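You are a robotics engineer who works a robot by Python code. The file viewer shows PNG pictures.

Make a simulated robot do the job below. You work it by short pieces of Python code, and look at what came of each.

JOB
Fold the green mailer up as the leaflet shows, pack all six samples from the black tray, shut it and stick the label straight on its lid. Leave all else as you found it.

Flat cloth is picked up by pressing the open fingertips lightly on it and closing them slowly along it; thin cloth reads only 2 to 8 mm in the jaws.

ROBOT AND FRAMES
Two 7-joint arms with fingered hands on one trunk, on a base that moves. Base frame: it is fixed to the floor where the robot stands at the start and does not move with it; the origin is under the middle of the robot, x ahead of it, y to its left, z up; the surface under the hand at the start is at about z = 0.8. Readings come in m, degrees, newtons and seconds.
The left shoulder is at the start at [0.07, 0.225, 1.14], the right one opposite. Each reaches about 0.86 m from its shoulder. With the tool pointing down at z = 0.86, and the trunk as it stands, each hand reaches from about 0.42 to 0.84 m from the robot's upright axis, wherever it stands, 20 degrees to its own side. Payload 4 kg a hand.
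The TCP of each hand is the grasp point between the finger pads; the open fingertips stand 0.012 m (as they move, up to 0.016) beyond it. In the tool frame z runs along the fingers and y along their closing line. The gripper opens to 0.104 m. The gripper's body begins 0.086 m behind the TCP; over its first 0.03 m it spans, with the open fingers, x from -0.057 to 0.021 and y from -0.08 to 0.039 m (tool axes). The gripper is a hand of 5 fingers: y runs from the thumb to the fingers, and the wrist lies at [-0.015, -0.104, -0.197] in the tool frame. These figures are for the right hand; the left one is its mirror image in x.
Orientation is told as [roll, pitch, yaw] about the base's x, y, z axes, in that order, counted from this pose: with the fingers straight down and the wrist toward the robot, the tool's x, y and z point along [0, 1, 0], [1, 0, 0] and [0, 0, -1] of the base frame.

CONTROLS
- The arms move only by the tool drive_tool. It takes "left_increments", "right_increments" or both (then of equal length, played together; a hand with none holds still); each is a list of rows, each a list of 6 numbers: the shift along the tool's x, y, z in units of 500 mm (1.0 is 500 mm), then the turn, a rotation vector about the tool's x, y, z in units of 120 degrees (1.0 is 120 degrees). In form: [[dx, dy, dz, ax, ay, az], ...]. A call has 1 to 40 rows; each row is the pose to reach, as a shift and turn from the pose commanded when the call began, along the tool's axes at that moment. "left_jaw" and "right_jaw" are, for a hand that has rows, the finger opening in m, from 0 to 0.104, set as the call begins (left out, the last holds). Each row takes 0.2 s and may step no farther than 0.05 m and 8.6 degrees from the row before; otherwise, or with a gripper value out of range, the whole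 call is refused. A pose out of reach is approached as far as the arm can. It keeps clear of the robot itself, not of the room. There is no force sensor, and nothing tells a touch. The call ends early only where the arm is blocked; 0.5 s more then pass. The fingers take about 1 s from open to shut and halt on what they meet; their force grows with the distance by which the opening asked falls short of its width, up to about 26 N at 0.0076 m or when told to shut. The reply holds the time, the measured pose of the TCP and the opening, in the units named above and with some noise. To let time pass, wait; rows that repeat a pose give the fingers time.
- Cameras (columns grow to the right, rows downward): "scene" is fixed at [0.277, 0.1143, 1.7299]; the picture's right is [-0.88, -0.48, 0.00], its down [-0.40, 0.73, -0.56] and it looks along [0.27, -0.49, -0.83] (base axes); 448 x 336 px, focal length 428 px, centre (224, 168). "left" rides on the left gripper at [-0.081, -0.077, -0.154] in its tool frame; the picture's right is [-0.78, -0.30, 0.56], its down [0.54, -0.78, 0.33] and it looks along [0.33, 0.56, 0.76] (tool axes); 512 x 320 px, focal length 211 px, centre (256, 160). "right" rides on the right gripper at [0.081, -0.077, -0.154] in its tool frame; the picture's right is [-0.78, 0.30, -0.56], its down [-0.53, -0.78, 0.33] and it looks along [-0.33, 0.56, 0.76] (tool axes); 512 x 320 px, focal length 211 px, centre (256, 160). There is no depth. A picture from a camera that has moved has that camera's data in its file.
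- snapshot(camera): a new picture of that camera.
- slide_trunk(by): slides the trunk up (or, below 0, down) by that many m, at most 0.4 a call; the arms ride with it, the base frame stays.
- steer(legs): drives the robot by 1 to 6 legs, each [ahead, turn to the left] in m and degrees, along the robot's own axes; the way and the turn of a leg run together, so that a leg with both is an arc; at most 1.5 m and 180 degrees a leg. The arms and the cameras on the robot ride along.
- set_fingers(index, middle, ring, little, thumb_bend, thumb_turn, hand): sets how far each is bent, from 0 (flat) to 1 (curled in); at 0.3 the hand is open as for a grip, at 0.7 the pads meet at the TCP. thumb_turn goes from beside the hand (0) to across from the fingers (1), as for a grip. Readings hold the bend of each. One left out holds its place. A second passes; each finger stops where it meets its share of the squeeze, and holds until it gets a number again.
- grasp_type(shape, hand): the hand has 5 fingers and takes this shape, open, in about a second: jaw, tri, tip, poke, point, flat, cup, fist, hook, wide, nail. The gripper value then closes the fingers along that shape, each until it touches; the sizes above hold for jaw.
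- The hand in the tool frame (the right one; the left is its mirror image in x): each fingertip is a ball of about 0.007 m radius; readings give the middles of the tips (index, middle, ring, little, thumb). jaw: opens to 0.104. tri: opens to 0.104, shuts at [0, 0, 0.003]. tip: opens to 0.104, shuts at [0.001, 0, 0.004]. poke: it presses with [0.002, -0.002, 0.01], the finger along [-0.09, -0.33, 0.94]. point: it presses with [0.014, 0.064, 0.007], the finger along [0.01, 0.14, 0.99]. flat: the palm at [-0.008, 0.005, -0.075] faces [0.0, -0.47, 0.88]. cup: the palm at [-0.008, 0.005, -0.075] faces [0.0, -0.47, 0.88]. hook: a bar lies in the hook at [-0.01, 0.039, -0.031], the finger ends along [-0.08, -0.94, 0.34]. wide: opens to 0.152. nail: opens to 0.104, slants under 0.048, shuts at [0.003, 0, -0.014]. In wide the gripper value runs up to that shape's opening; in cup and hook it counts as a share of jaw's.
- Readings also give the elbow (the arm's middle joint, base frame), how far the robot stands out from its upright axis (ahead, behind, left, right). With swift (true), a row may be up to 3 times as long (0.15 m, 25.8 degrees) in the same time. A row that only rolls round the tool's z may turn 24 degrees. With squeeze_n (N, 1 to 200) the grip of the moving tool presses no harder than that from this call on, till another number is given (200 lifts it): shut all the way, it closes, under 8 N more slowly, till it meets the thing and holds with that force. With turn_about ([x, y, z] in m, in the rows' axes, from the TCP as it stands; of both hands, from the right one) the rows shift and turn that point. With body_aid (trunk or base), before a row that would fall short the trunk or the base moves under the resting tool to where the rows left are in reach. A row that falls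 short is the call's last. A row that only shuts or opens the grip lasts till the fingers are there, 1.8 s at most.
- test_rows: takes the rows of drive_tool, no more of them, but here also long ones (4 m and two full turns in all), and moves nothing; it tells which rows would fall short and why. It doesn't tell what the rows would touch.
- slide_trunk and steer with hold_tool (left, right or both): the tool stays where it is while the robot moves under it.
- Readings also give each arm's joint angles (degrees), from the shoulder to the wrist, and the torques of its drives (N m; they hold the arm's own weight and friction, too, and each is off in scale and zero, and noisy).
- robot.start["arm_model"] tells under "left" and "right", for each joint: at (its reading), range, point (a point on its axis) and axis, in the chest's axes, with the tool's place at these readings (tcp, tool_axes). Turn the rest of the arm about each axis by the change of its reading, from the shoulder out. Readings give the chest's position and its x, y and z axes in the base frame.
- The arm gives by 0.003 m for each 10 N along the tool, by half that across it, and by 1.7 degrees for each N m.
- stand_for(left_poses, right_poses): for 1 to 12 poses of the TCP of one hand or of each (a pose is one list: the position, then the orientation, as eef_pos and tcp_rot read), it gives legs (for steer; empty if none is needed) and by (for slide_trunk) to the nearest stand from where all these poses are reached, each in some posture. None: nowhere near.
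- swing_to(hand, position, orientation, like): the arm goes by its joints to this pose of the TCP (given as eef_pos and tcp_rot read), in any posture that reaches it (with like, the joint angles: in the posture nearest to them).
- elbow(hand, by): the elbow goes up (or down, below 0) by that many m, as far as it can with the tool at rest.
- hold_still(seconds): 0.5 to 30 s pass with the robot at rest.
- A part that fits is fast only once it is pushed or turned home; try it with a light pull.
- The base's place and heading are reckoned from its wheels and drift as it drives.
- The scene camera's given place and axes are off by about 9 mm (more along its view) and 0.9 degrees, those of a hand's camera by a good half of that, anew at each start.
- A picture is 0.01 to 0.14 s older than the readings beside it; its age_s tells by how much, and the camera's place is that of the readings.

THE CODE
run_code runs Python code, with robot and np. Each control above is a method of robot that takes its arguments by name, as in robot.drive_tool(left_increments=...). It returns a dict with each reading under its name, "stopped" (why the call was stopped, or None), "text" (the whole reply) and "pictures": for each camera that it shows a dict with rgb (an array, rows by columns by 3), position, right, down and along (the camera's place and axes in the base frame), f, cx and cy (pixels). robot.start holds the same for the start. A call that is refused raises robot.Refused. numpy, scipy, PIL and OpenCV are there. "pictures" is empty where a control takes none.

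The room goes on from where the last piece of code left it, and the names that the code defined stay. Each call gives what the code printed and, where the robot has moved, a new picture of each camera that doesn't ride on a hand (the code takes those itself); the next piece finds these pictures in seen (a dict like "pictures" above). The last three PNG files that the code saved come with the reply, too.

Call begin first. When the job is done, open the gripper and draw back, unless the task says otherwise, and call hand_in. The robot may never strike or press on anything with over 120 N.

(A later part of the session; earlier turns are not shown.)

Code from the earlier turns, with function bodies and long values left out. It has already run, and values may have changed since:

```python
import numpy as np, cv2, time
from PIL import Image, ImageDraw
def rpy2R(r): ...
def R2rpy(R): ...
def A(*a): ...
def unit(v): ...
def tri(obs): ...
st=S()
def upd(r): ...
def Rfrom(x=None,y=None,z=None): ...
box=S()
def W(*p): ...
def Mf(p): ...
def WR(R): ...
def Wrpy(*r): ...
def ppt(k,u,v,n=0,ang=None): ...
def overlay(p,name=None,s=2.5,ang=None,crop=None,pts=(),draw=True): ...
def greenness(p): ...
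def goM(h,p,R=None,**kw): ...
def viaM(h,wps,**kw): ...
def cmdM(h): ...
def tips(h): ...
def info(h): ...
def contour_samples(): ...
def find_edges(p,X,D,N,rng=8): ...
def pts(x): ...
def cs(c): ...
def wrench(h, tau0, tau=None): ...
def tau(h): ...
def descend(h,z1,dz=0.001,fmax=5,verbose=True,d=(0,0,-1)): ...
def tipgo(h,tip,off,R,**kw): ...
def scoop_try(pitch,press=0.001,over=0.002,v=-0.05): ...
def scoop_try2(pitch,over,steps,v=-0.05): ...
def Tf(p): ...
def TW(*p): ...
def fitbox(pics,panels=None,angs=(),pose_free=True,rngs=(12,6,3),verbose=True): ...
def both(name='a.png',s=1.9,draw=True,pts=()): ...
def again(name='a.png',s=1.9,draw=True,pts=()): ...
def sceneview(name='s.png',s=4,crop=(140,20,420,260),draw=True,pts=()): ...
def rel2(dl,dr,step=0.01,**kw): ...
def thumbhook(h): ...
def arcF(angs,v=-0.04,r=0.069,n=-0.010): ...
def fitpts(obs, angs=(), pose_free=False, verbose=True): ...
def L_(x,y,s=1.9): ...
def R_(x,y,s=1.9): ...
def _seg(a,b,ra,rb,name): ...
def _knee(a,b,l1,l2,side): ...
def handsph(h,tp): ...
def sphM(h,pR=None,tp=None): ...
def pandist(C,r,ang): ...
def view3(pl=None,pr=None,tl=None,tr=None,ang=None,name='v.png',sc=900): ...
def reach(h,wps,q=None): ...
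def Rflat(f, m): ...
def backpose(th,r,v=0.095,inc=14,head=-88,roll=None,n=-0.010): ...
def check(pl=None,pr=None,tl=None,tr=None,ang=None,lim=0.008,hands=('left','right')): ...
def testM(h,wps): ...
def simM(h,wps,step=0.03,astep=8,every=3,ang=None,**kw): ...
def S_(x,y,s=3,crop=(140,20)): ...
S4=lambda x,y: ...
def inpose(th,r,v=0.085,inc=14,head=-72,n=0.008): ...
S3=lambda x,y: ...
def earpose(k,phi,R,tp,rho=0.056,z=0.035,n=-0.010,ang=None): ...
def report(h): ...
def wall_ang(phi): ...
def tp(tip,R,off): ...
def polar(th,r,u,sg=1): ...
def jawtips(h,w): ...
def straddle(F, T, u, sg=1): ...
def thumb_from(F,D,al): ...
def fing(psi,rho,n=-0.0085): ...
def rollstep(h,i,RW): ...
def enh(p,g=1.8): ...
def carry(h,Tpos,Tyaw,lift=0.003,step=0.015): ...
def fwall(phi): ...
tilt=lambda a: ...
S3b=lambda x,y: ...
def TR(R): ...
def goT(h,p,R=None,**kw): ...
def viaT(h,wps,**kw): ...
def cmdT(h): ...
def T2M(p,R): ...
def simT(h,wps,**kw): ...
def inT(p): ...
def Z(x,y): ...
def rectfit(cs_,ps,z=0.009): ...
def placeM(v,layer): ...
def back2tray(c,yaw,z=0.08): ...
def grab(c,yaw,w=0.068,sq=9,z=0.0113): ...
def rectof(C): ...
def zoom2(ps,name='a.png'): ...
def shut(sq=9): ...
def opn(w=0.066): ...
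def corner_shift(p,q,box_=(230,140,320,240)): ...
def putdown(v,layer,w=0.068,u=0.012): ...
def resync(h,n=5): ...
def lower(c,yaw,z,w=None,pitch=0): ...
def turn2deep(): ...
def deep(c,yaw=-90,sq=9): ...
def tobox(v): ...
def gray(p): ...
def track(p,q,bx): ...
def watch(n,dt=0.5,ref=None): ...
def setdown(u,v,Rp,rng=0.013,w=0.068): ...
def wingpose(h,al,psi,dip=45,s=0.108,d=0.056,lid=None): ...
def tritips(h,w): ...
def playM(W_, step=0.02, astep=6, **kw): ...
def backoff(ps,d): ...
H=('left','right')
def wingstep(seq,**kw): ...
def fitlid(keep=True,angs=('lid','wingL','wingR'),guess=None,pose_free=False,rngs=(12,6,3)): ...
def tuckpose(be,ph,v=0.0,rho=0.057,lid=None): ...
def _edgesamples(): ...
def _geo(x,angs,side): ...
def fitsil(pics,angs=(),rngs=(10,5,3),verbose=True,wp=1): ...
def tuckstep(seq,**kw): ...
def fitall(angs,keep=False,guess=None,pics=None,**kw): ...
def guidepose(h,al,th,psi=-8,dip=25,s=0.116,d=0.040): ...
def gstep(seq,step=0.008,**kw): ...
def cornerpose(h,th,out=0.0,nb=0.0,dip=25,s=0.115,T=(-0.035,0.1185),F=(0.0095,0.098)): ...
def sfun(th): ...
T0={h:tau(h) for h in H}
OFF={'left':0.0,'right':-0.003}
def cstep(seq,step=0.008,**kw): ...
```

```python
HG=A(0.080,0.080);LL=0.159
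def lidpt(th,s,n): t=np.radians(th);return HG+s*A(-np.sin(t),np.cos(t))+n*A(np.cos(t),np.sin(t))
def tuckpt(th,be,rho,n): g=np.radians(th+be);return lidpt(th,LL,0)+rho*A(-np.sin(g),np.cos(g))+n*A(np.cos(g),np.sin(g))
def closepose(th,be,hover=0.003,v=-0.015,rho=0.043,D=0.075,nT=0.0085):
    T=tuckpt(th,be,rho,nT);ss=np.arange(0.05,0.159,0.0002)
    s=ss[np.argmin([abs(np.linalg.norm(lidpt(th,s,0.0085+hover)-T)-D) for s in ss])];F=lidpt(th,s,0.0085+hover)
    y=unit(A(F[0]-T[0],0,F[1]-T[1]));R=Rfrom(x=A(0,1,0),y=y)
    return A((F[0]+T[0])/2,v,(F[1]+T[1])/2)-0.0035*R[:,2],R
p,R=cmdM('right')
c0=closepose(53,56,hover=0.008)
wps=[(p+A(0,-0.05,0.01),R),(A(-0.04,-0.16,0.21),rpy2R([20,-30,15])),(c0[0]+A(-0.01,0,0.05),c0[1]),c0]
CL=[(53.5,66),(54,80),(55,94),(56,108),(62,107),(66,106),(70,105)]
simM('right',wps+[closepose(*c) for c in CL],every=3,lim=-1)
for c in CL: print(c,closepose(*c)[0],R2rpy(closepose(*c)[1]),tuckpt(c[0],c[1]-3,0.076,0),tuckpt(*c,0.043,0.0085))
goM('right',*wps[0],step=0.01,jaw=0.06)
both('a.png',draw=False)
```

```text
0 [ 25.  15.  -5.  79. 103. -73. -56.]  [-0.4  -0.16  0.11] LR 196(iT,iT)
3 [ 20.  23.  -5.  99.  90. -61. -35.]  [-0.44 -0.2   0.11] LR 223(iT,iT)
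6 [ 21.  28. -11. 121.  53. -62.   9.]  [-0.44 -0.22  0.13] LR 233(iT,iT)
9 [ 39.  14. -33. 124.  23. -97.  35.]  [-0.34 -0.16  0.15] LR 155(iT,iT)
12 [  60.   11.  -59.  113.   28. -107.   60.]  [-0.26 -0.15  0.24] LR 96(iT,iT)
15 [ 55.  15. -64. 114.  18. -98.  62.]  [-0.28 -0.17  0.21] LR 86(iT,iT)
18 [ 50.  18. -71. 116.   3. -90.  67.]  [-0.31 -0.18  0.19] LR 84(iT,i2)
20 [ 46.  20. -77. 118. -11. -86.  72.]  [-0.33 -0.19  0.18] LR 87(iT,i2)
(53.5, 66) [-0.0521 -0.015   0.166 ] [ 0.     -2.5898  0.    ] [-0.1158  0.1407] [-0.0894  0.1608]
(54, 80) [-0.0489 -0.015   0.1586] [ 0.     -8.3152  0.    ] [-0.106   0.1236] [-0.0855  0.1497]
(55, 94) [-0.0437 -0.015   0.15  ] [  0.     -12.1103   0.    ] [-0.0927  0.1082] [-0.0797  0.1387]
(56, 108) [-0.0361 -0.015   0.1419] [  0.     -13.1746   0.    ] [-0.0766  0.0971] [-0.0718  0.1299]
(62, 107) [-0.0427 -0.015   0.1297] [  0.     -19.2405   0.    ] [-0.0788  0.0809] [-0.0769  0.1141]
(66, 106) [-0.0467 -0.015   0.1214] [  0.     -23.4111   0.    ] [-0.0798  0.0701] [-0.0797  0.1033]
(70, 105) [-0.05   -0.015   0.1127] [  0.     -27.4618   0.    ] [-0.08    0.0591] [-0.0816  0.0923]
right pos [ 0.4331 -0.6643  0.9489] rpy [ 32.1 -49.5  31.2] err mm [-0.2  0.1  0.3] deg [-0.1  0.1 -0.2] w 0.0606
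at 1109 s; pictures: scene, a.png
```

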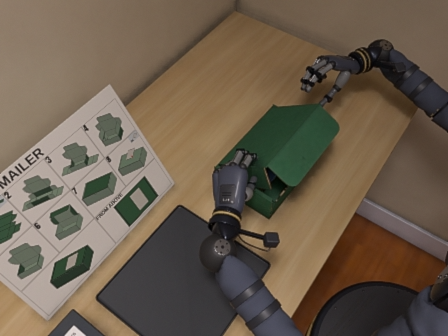

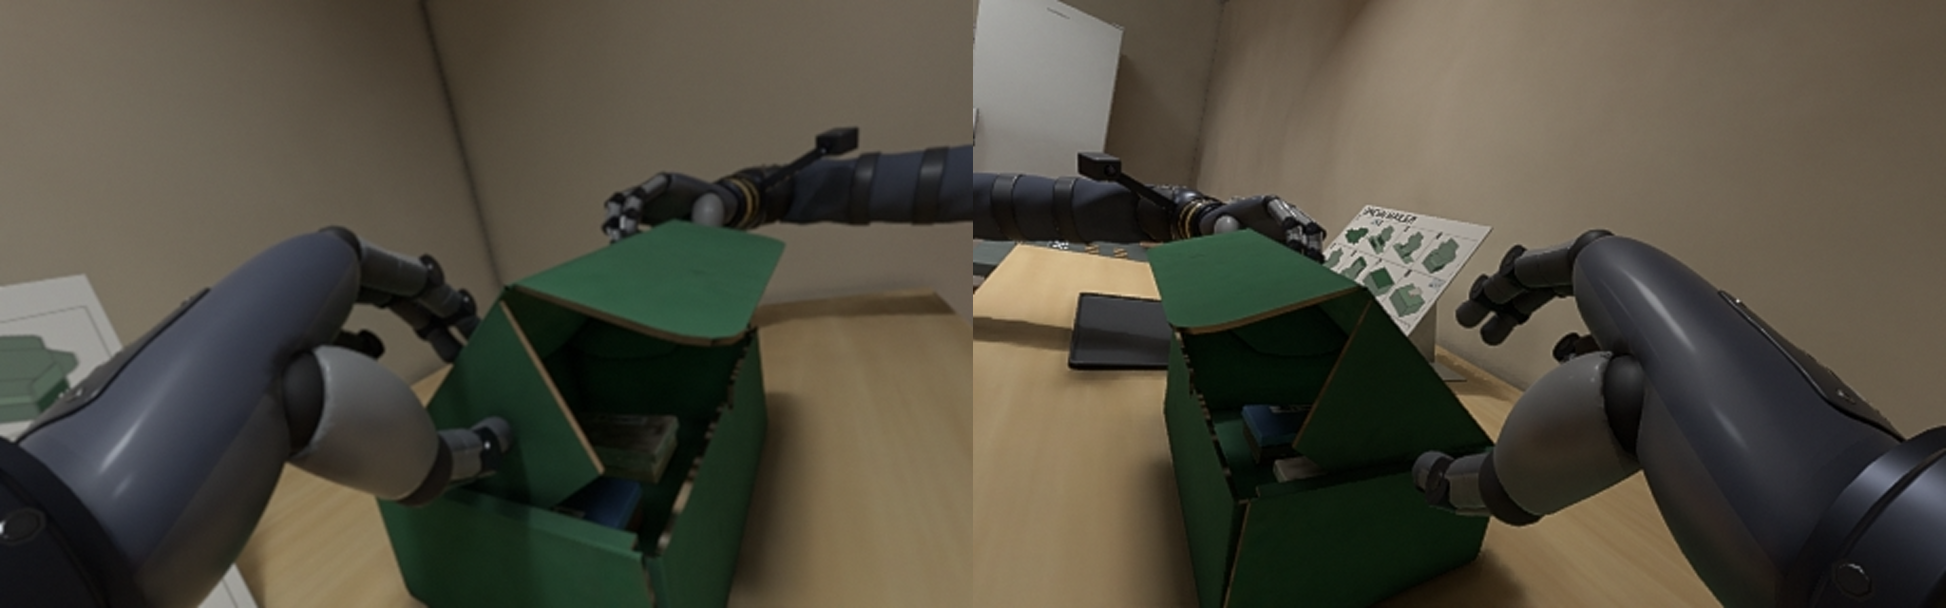

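```python
box.ang.update(back=91.5,lid=51.5,tuck=65)
wps=[(A(-0.04,-0.17,0.20),rpy2R([20,-35,15])),(A(-0.05,-0.09,0.225),rpy2R([5,-20,5])),(c0[0]+A(0,0,0.04),rpy2R([0,-10,0])),c0]
simM('right',wps,every=3,lim=0.01)
viaM('right',wps,step=0.025,astep=7)
T0['right']=tau('right');print(Mf(tips('right'))[[0,1,4]])
def cl(seq,**kw):
    viaM('right',[closepose(*c) for c in seq],step=0.005,astep=3,**kw);print('F',np.round(wrench('right',T0['right']),1),'tips',Mf(tips('right'))[[0,4]].ravel())
cl([(53.5,66),(54,80),(54.5,92)]);p0=cs('left')
cl([(55,100),(55.5,108)]);both('b.png',draw=False)
Image.fromarray(np.hstack([overlay(enh(p,1.5),s=4.5,crop=(230,90,440,320),draw=False) for p in (p0,st.pl)])).save('z1.png')
```

```text
0 [ 22.  19.  -3.  88.  99. -68. -48.]  [-0.42 -0.18  0.11] LR 220(iT,iT)
3 [ 15.  26.  -6. 113.  69. -54. -13.]  [-0.47 -0.21  0.11] LR 234(iT,iT)
6 [ 23.  20. -17. 128.  30. -74.  19.]  [-0.42 -0.18  0.11] LR 206(iT,iT)
9 [  36.    7.  -35.  125.    7. -100.   31.]  [-0.34 -0.12  0.14] LR 151(iT,iT)
12 [  40.   -2.  -42.  114.    1. -110.   35.]  [-0.31 -0.07  0.15] LR 93(iT,iT)
13 [  39.   -3.  -41.  112.    3. -109.   35.]  [-0.31 -0.07  0.15] LR 87(iT,iT) | r-lid:mT+4,iT+4,i2+8,m2+10 | r-tuck:tT+1,t2+8
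right pos [ 0.4181 -0.5168  0.9785] rpy [ 0.1 -2.2 -8.4] err mm [-0.2 -0.8 -0.6] deg [ 0.1 -0.   0.1] w 0.0605
[[-0.0165 -0.0068  0.1716]
 [-0.0165 -0.0234  0.1715]
 [-0.0909 -0.0156  0.1698]]
right pos [ 0.4249 -0.5185  0.9569] rpy [  0.1 -11.3  -8.3] err mm [-2.1 -1.2  0.5] deg [0.1 0.1 0.2] w 0.0599
F [-3.6 -1.2  1.7] tips [-0.0096 -0.0074  0.1558 -0.0828 -0.0181  0.1422]
right pos [ 0.4343 -0.5186  0.9476] rpy [  0.  -12.4  -8.1] err mm [-1.3 -0.1  0.3] deg [0.  0.3 0.4] w 0.0602
F [-4.8 -0.9  2.3] tips [-0.0004 -0.006   0.1472 -0.074  -0.0149  0.1315]
at 1116 s; pictures: scene, b.png, z1.png
```

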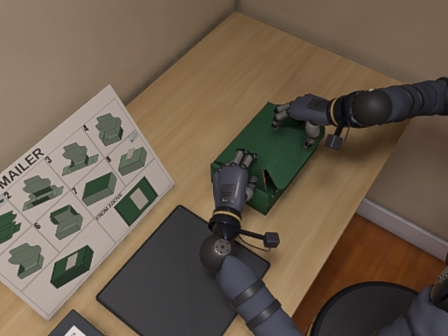

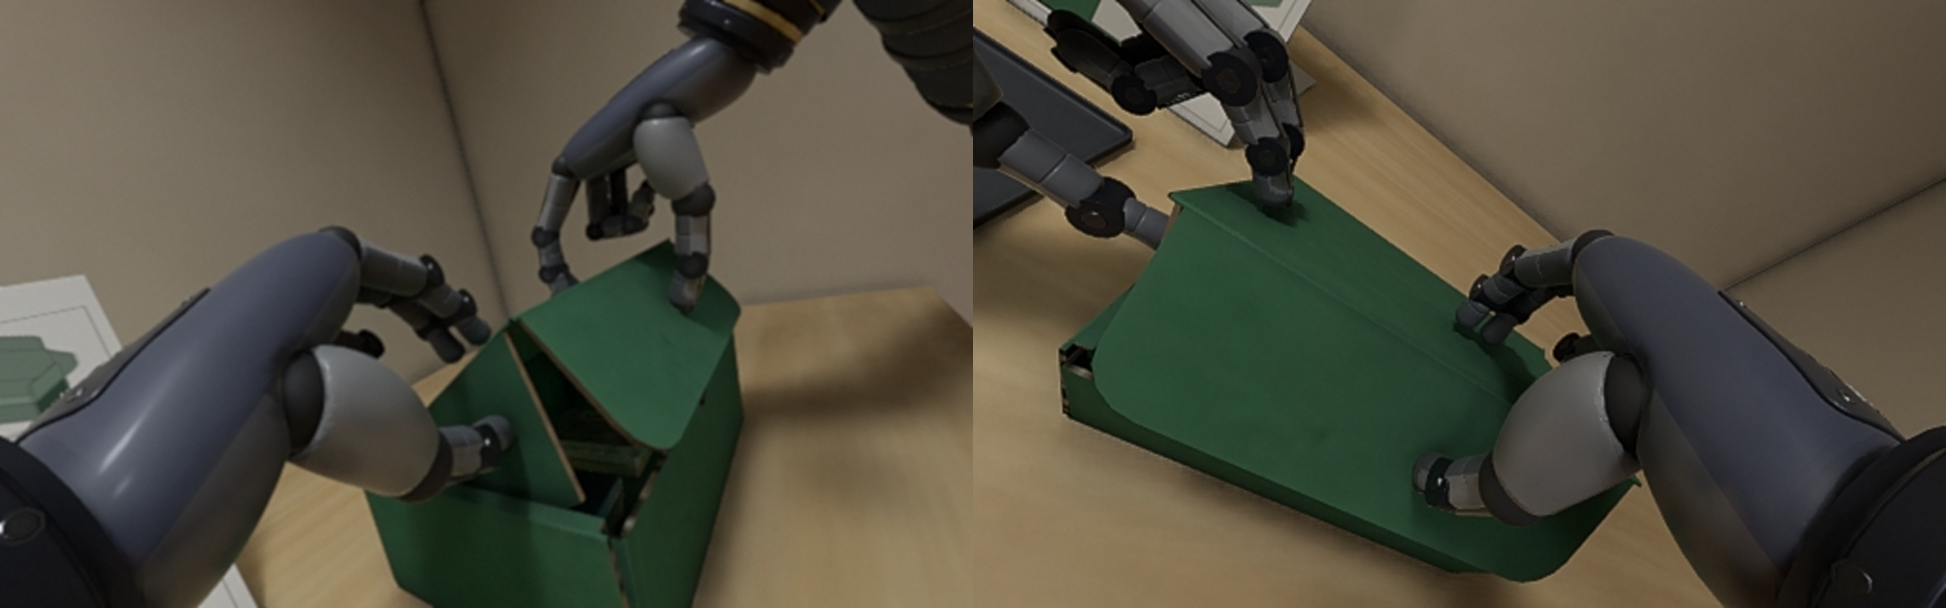

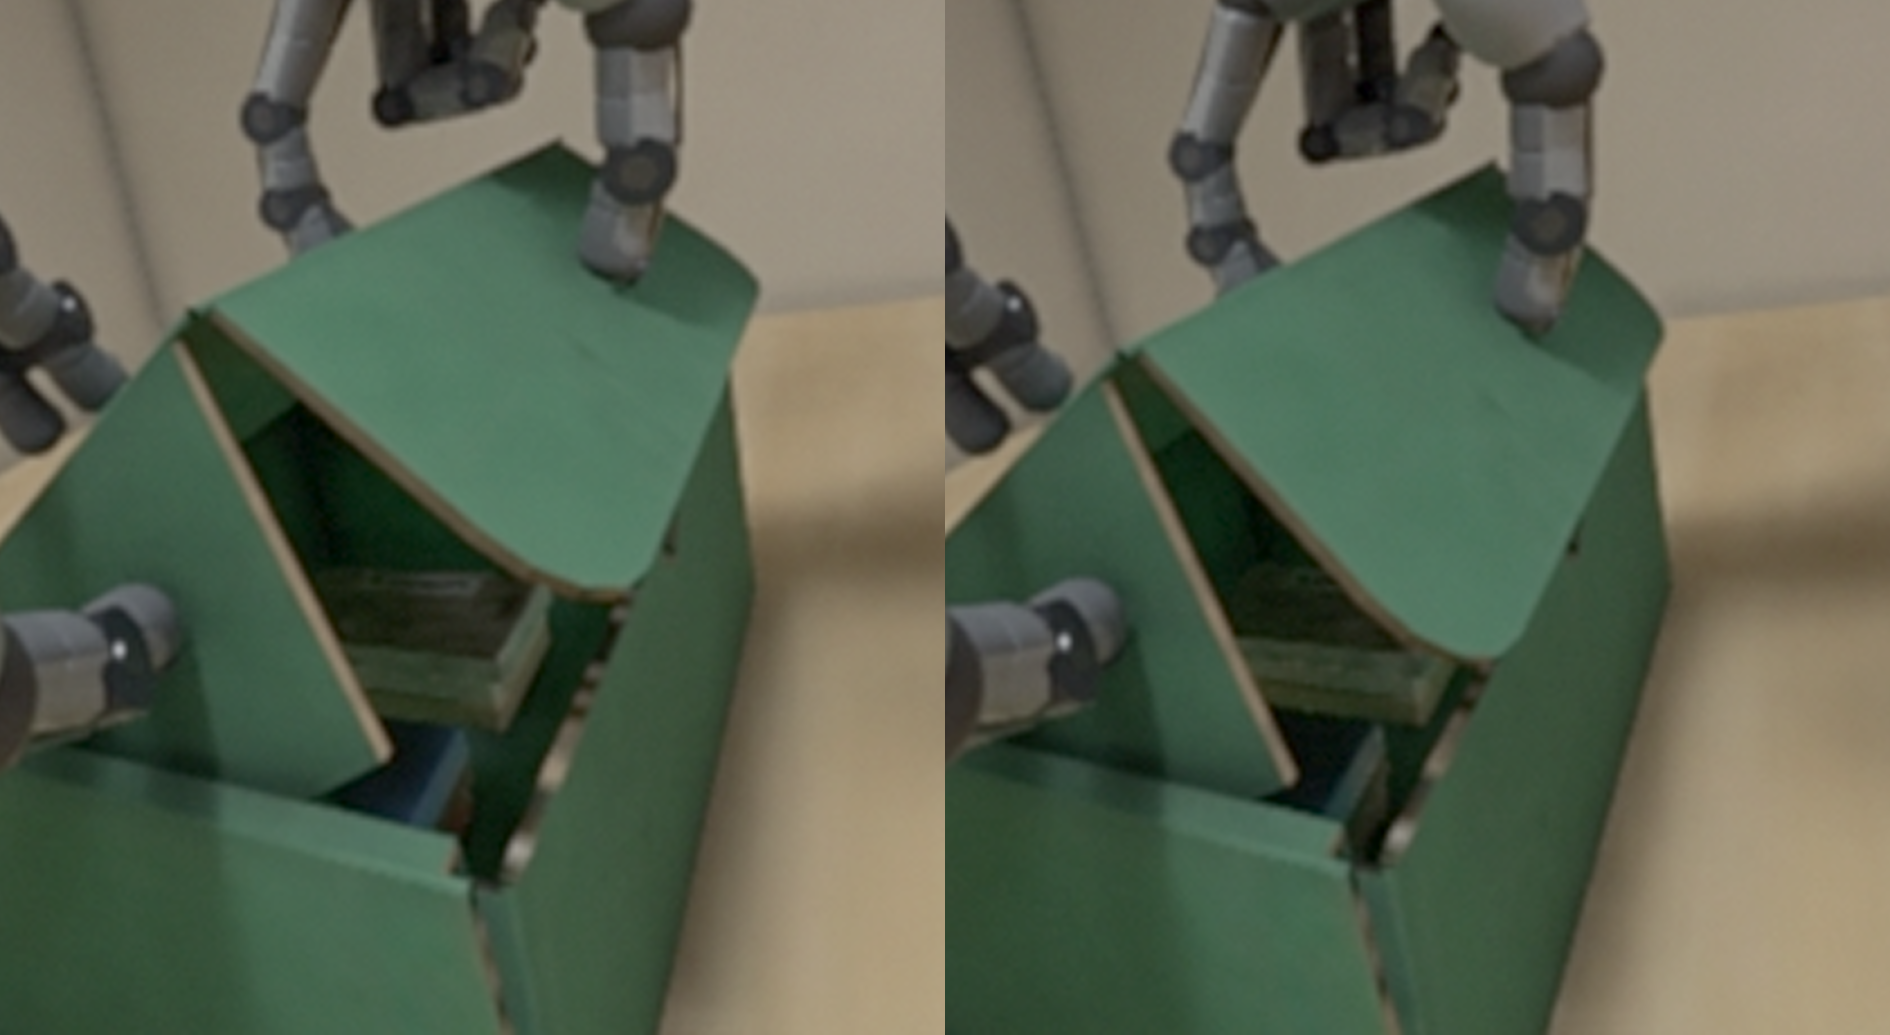

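```python
box.o=box.o+WR(np.eye(3))@A(0.012,0,0)
fitall(('lid','tuck'),guess=dict(lid=54,tuck=88),rngs=(8,4,3))
for nm,a,b in (('creaseL',(513,320),(1170,194)),('frontL',(628,535),(1062,362))):
    X,e=tri([(st.pl,*L_(*a)),(st.pr,*R_(*b))]);print(nm,Mf(X),e)
for h in H: print(Mf(tips(h))[[0,1,4]])
BS=(A(0.094,0.0,0.058),rpy2R([0,0,-90]))
p,R=cmdM('left')
wps=[(p+A(0,0.05,0.02),R),(A(0.04,0.18,0.17),rpy2R([-20,-15,-70])),(A(0.115,0.07,0.13),BS[1]),(BS[0]+A(0.02,0,0.04),BS[1]),(BS[0]+A(0.012,0,0),BS[1]),BS]
simM('left',wps,every=3,lim=0.008)
```

```text
box T [0.0065 0.1222] yaw -0.53 {'lid': 58.6, 'tuck': 88.1} [90, 126, 124] med 0.65
creaseL [-0.0578  0.1168  0.1611] [0.0002, 0.0002]
frontL [-0.0883  0.125   0.0791] [0.0005, 0.0005]
[[-0.0228  0.1004  0.1517]
 [-0.0067  0.1066  0.1462]
 [-0.0387  0.1248  0.1132]]
[[-0.0139 -0.0016  0.1472]
 [-0.014  -0.0182  0.1471]
 [-0.0876 -0.0096  0.1315]]
0 [  4.  30.   1. 100. 112. -53. -53.]  [-0.38  0.54  0.11] LR 109(iT,i2)
3 [ 17.  40.  -5.  94. 110. -62. -45.]  [-0.32  0.58  0.16] LR 135(iT,i2)
6 [ 40.  42. -21.  80. 102. -79. -40.]  [-0.24  0.57  0.21] LR 146(iT,i2)
9 [ 56.  32. -33.  66.  91. -86. -48.]  [-0.18  0.51  0.25] LR 123(iT,iT)
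12 [ 67.  18. -43.  49.  80. -83. -62.]  [-0.14  0.42  0.28] LR 100(i1,m1)
15 [ 68.   9. -46.  39.  77. -77. -63.]  [-0.14  0.37  0.28] LR 72(cam,i1)
18 [ 62.  11. -46.  45.  76. -74. -61.]  [-0.15  0.38  0.25] LR 56(cam,i1) | l-back:i2-6,iT-5,t1+1,t2+2 | l-lid:i2-4,i1+1,t1+2,t2+7
at 1116 s; pictures: a.png, s.png
```

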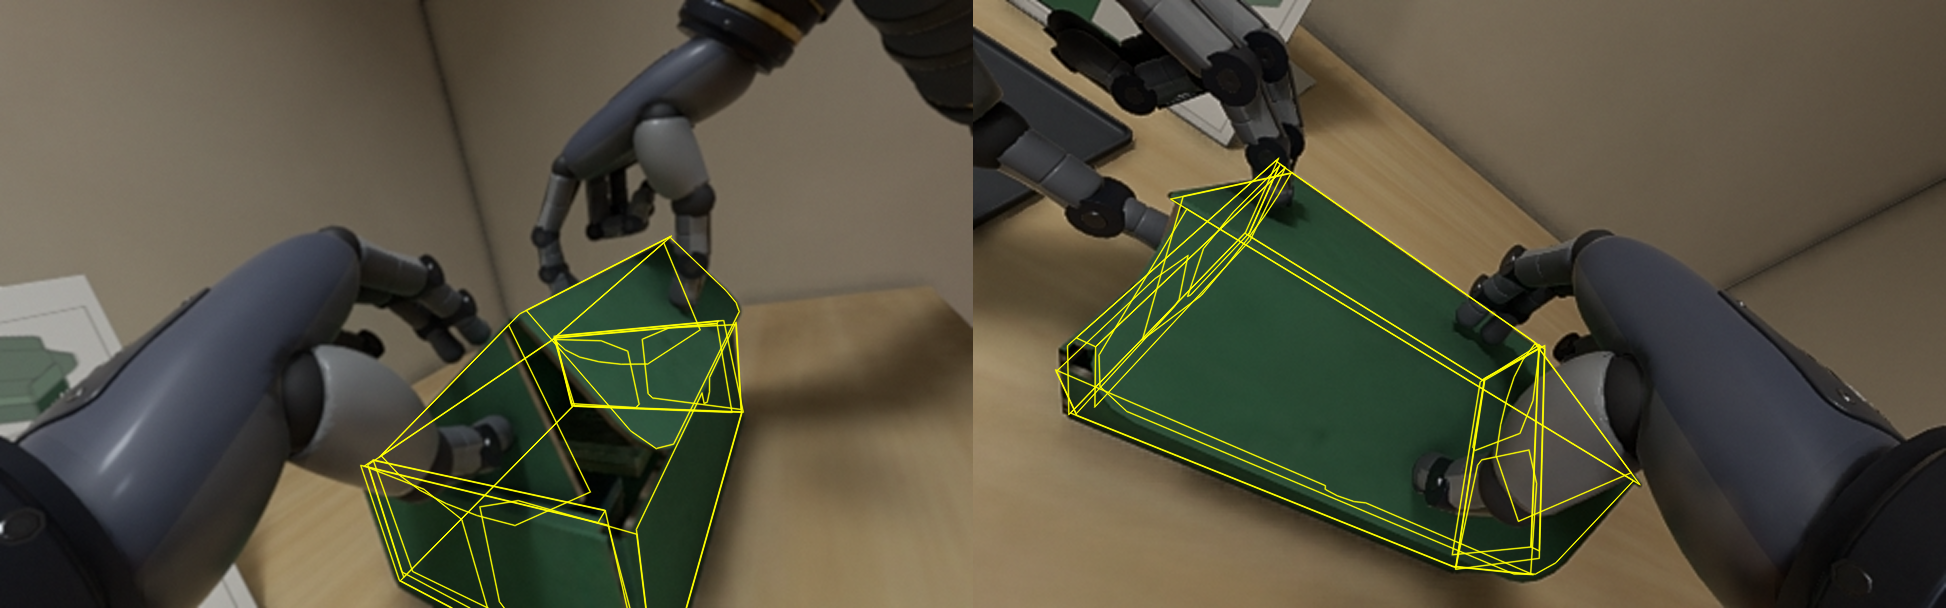

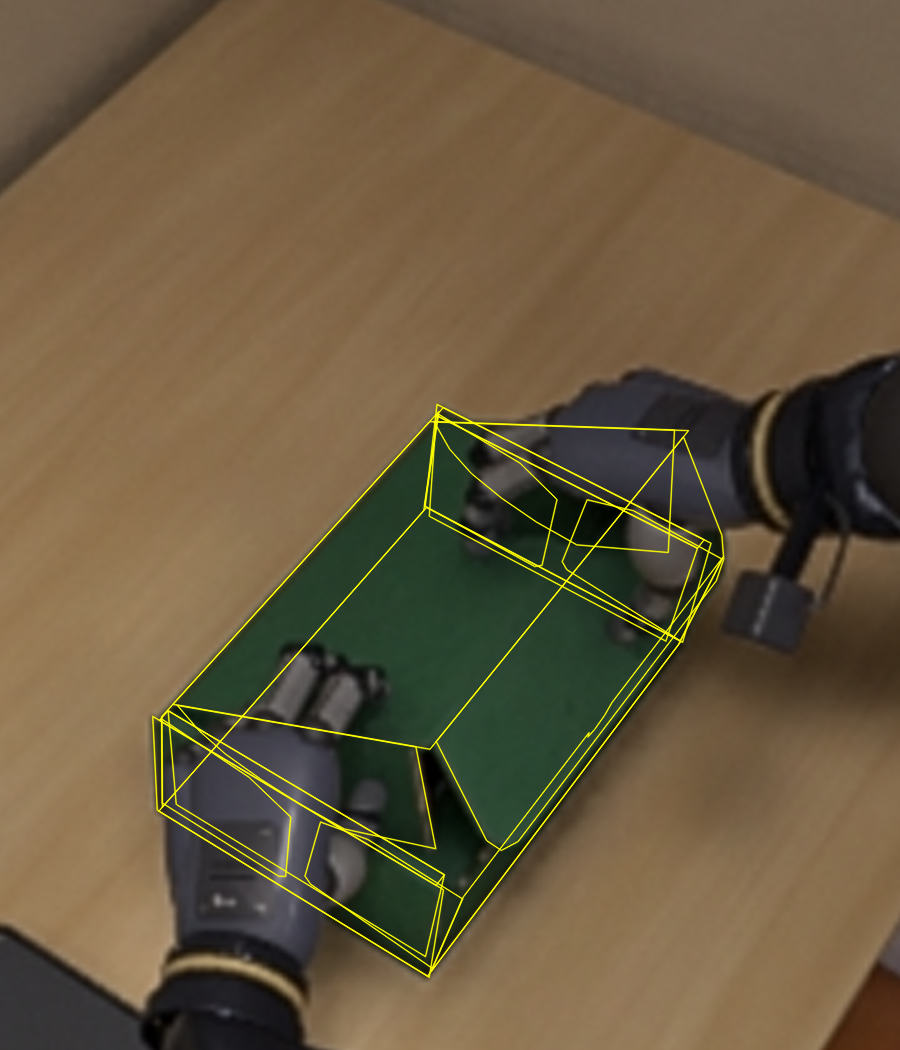

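```python
BS=(A(0.0965,0.0,0.060),rpy2R([0,0,-84]))
p,R=cmdM('left')
wps=[(p+A(0,0.05,0.02),R),(A(0.04,0.18,0.17),rpy2R([-20,-15,-70])),(A(0.112,0.07,0.13),BS[1]),(BS[0]+A(0.016,0,0.04),BS[1]),(BS[0]+A(0.010,0,0),BS[1])]
print(testM('left',wps))
viaM('left',wps[:1],step=0.01,quiet=True)
viaM('left',wps[1:],step=0.025,jaw=0.07)
T0['left']=tau('left');goM('left',*BS,step=0.004);print(wrench('left',T0['left']),Mf(tips('left'))[[0,1,4]])
both('b.png',draw=False);fitall(('lid','tuck'),rngs=(6,3))
```

```text
every row is in reach
left pos [ 0.5915 -0.5301  0.8658] rpy [  0.3  -0.1 -91.8] err mm [ 0.3 -0.6  1.4] deg [-0.1 -0.3 -0.1] w 0.069
left pos [ 0.5825 -0.5278  0.8666] rpy [  0.3   0.  -91.7] err mm [1.2 0.3 2.2] deg [-0.  -0.3  0. ] w 0.0685
[4.6503 1.9068 1.3978] [[ 0.0939 -0.0421  0.0584]
 [ 0.111  -0.0406  0.0588]
 [ 0.0953  0.0438  0.059 ]]
box T [0.0122 0.1246] yaw -0.61 {'lid': 59.9, 'tuck': 80.1} [42, 88, 70] med 0.76
at 1124 s; pictures: scene, b.png, a.png, s.png
```

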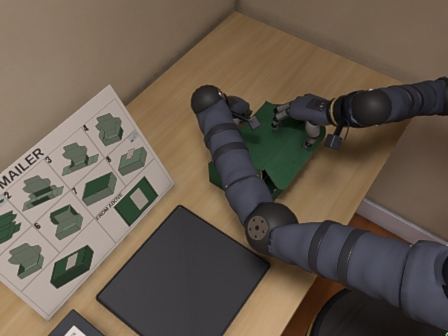

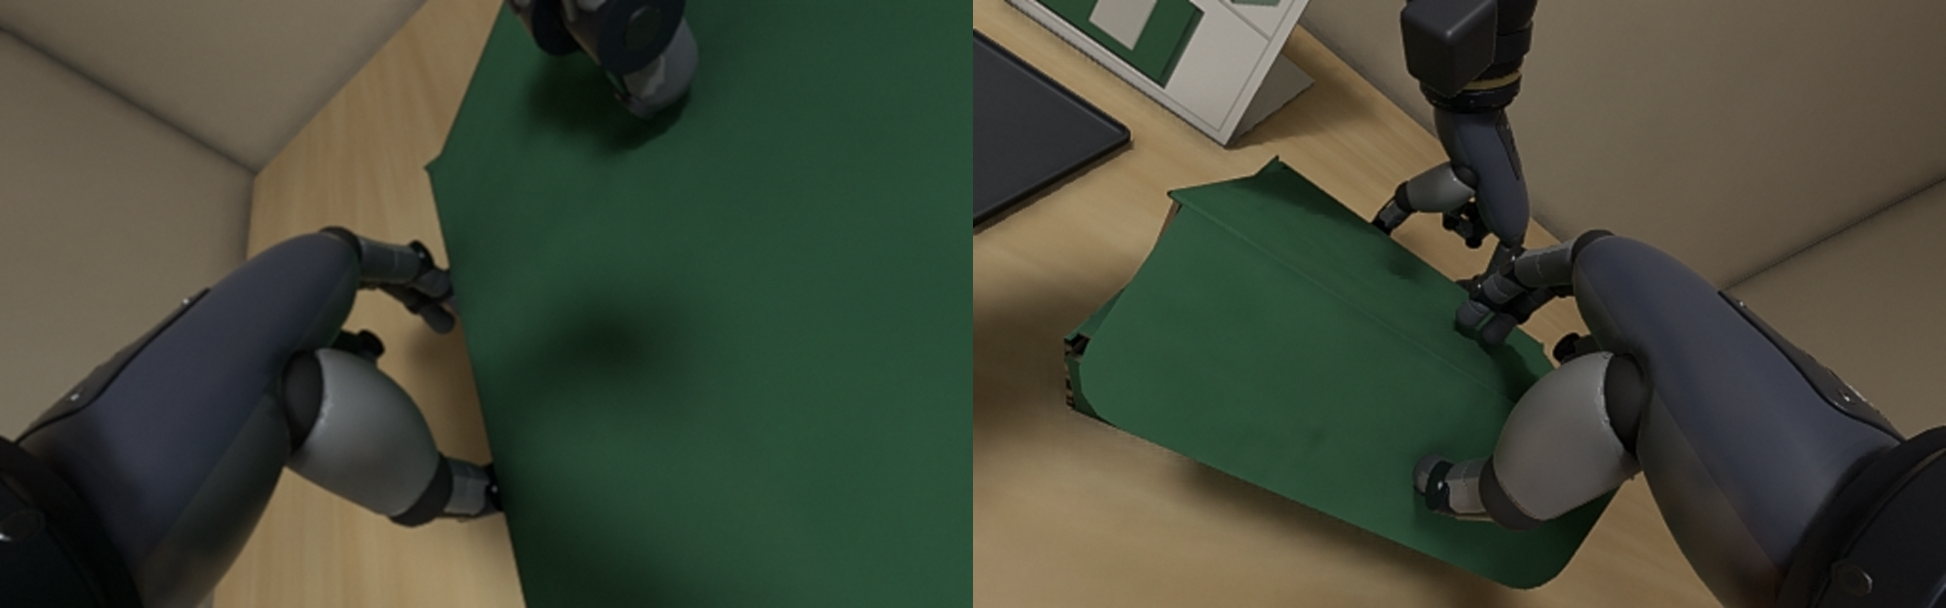

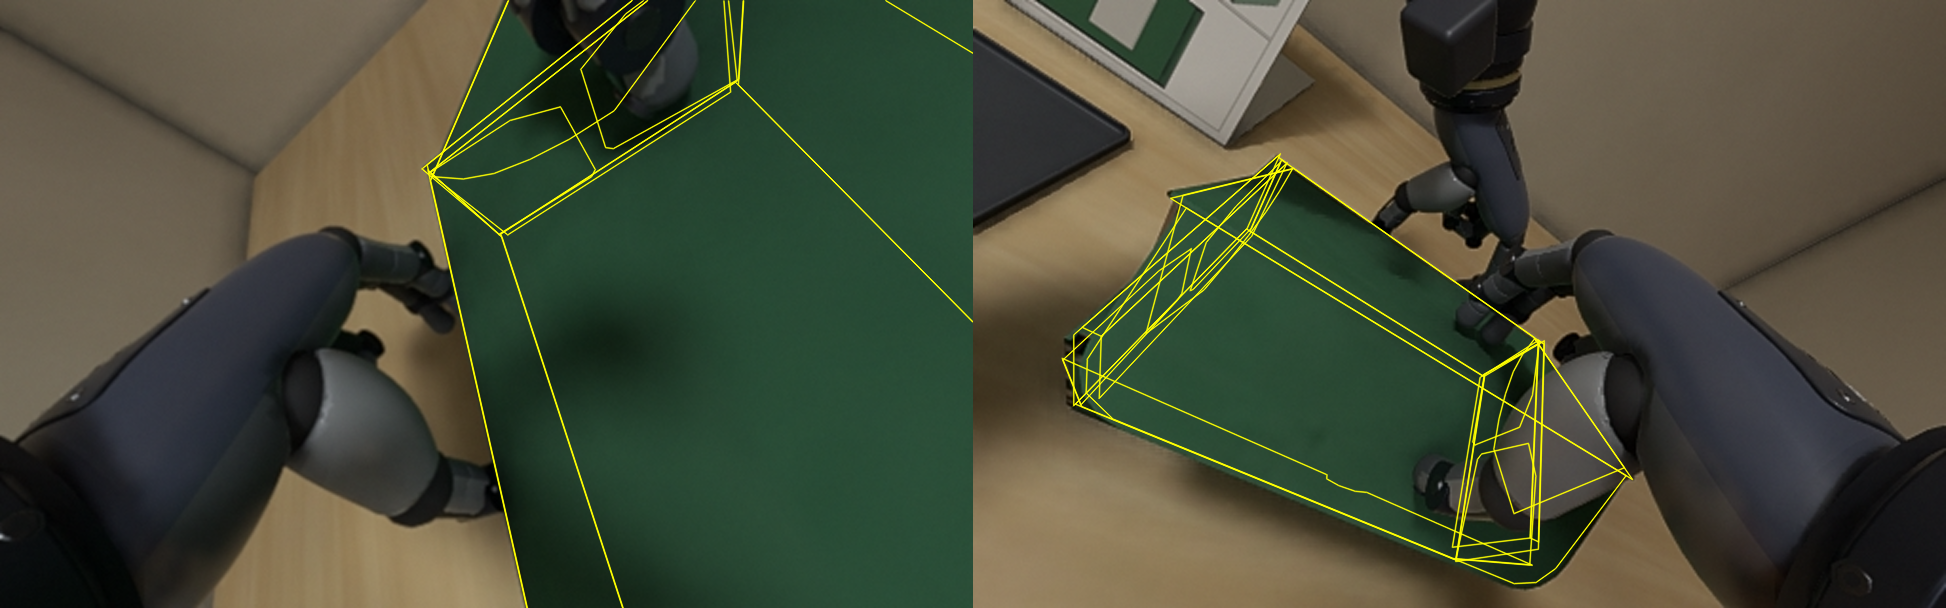

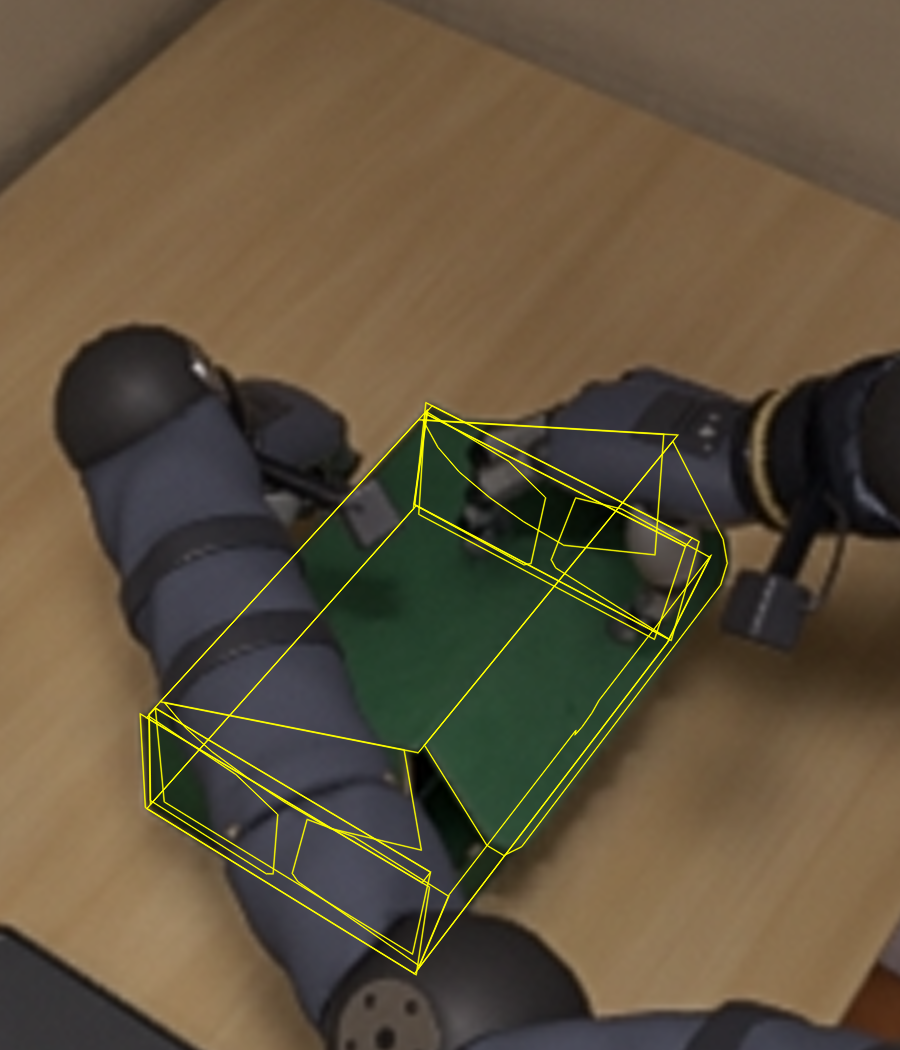

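```python
print(cmdM('right')[0],R2rpy(cmdM('right')[1]),closepose(61,79)[0],R2rpy(closepose(61,79)[1]))
cl([(60.5,85),(59.5,96)]);p0=cs('right')
cl([(59,103),(59,109)])
both('b.png',draw=False)
Image.fromarray(np.hstack([overlay(enh(p,1.6),s=3.0,crop=(30,80,350,320),draw=False) for p in (p0,st.pr)])).save('z1.png')
fitall(('lid','tuck'),keep=True,guess=dict(lid=58,tuck=102),rngs=(6,3));print(wrench('left',T0['left']))
```

```text
[-0.0549 -0.0127  0.1429] [  0.     -12.6746  -0.6832] [-0.0579 -0.015   0.1427] [  0.     -14.9948   0.    ]
right pos [ 0.4417 -0.5234  0.9441] rpy [  0.1 -16.4  -7.6] err mm [-0.7 -1.6  0.4] deg [0.2 0.5 0.3] w 0.0592
F [-6.6  0.8  0.7] tips [-0.0121 -0.0075  0.1463 -0.0845 -0.0158  0.1265]
right pos [ 0.4501 -0.5209  0.9404] rpy [  0.1 -16.   -7.5] err mm [-1.4  2.2  0.6] deg [0.1 0.1 0.4] w 0.0618
F [-6.7  0.6  2.5] tips [-0.0041 -0.0038  0.1423 -0.0772 -0.014   0.1219]
box T [0.0112 0.1249] yaw -0.3 {'lid': 59.9, 'tuck': 110.2} [36, 118, 77] med 0.75
[3.6979 0.6755 0.4515]
at 1126 s; pictures: scene, z1.png, a.png, s.png
```

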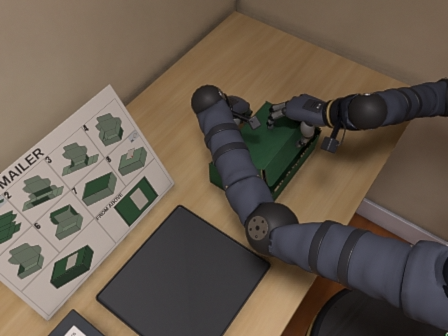

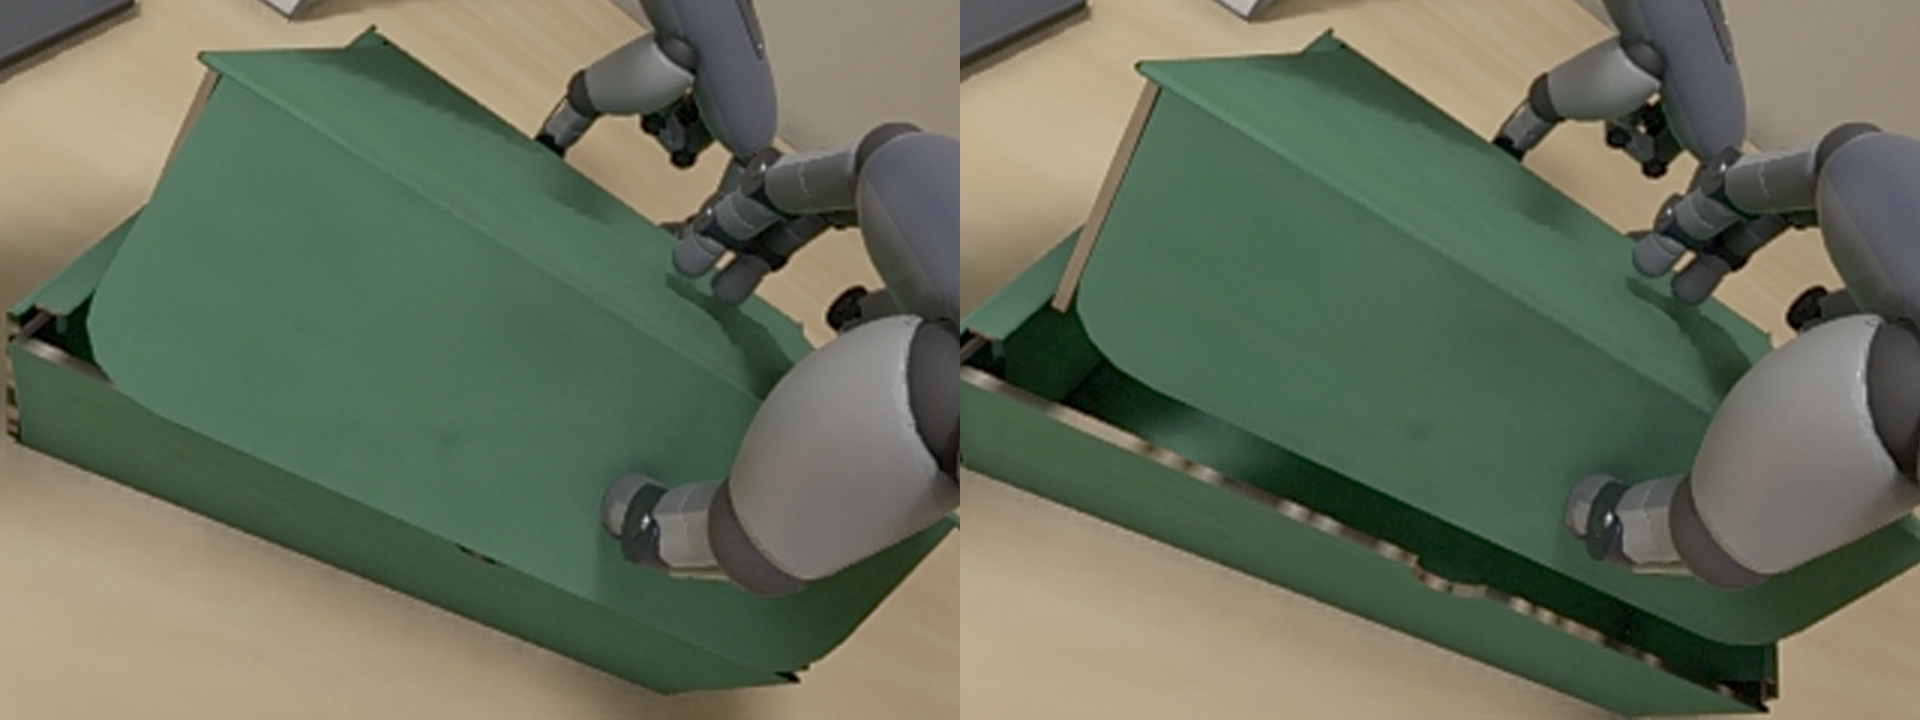

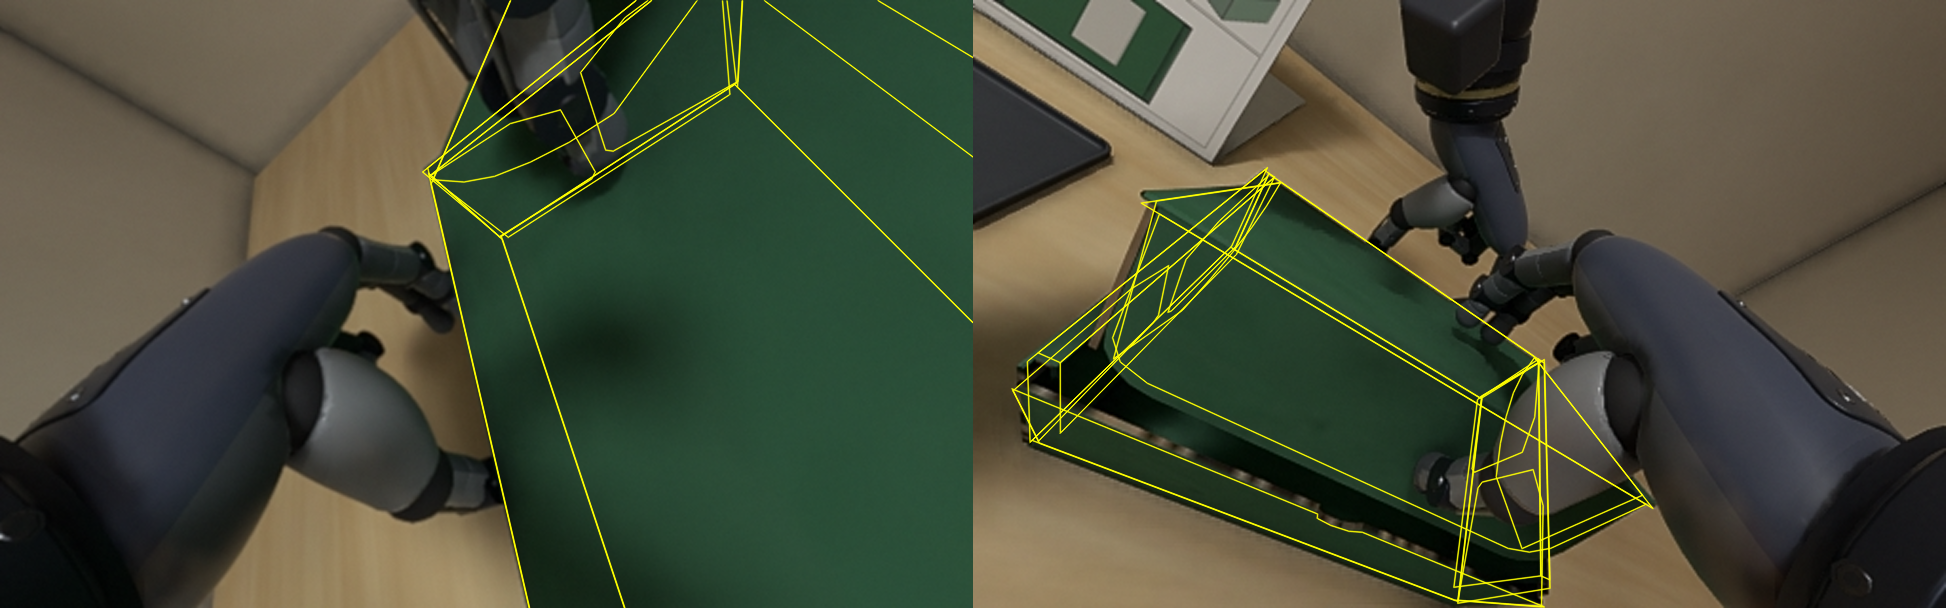

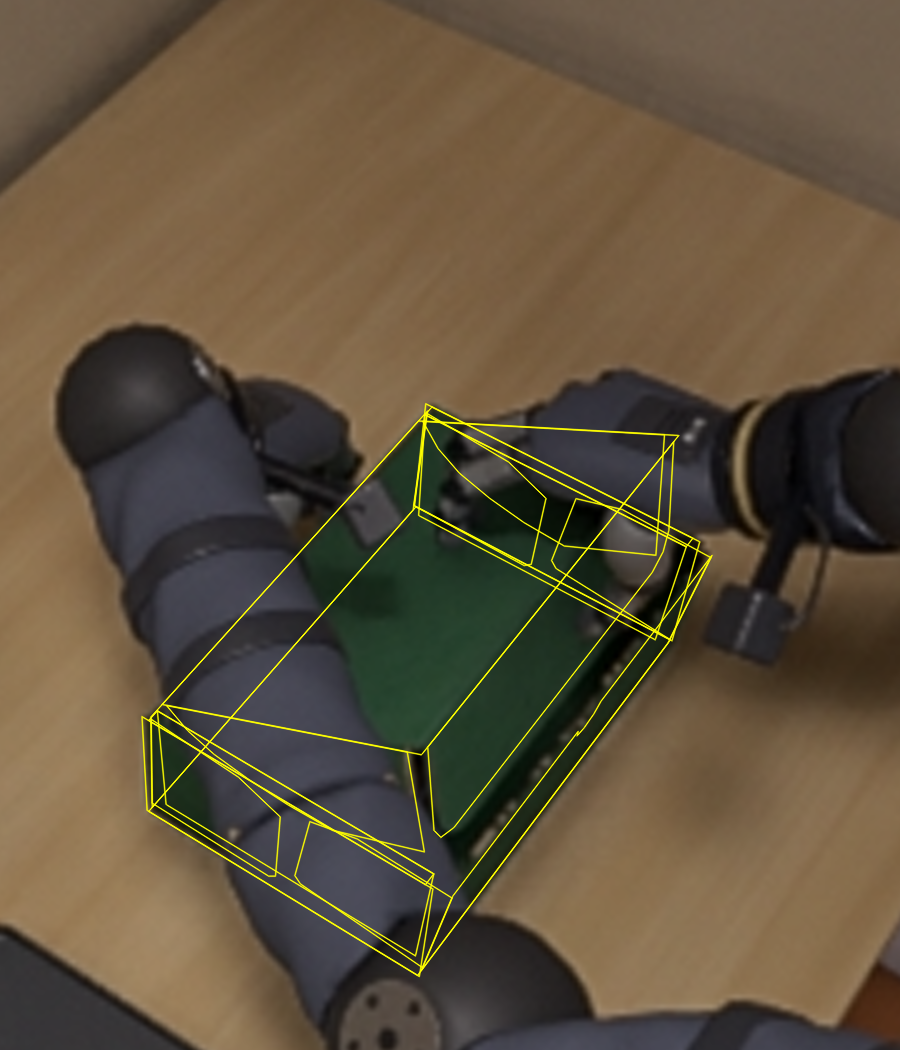

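```python
cl([(63,107,0.001),(66,106,0.0)]);p0=cs('right')
cl([(69,105,0.0),(71,104,-0.001)]);p1=cs('right')
Image.fromarray(np.hstack([overlay(enh(p,1.6),s=3.0,crop=(10,80,330,320),draw=False) for p in (p0,p1)])).save('z1.png')
sceneview('s.png',s=5,crop=(180,60,360,230),draw=False)
```

```text
right pos [ 0.4431 -0.5223  0.9247] rpy [ -0.1 -19.8  -7.6] err mm [-1.4 -0.2  0.9] deg [-0.1  0.3  0.2] w 0.0578
F [-5.   0.7  1.1] tips [-0.0113 -0.0063  0.129  -0.0796 -0.0157  0.1056]
right pos [ 0.439  -0.5214  0.9126] rpy [  0.  -23.8  -7.7] err mm [-1.3  0.1 -0. ] deg [0.1 0.4 0.1] w 0.059
F [-3.2  0.6 -0.6] tips [-0.0162 -0.006   0.1194 -0.0841 -0.0151  0.0907]
at 1129 s; pictures: scene, z1.png, s.png
```

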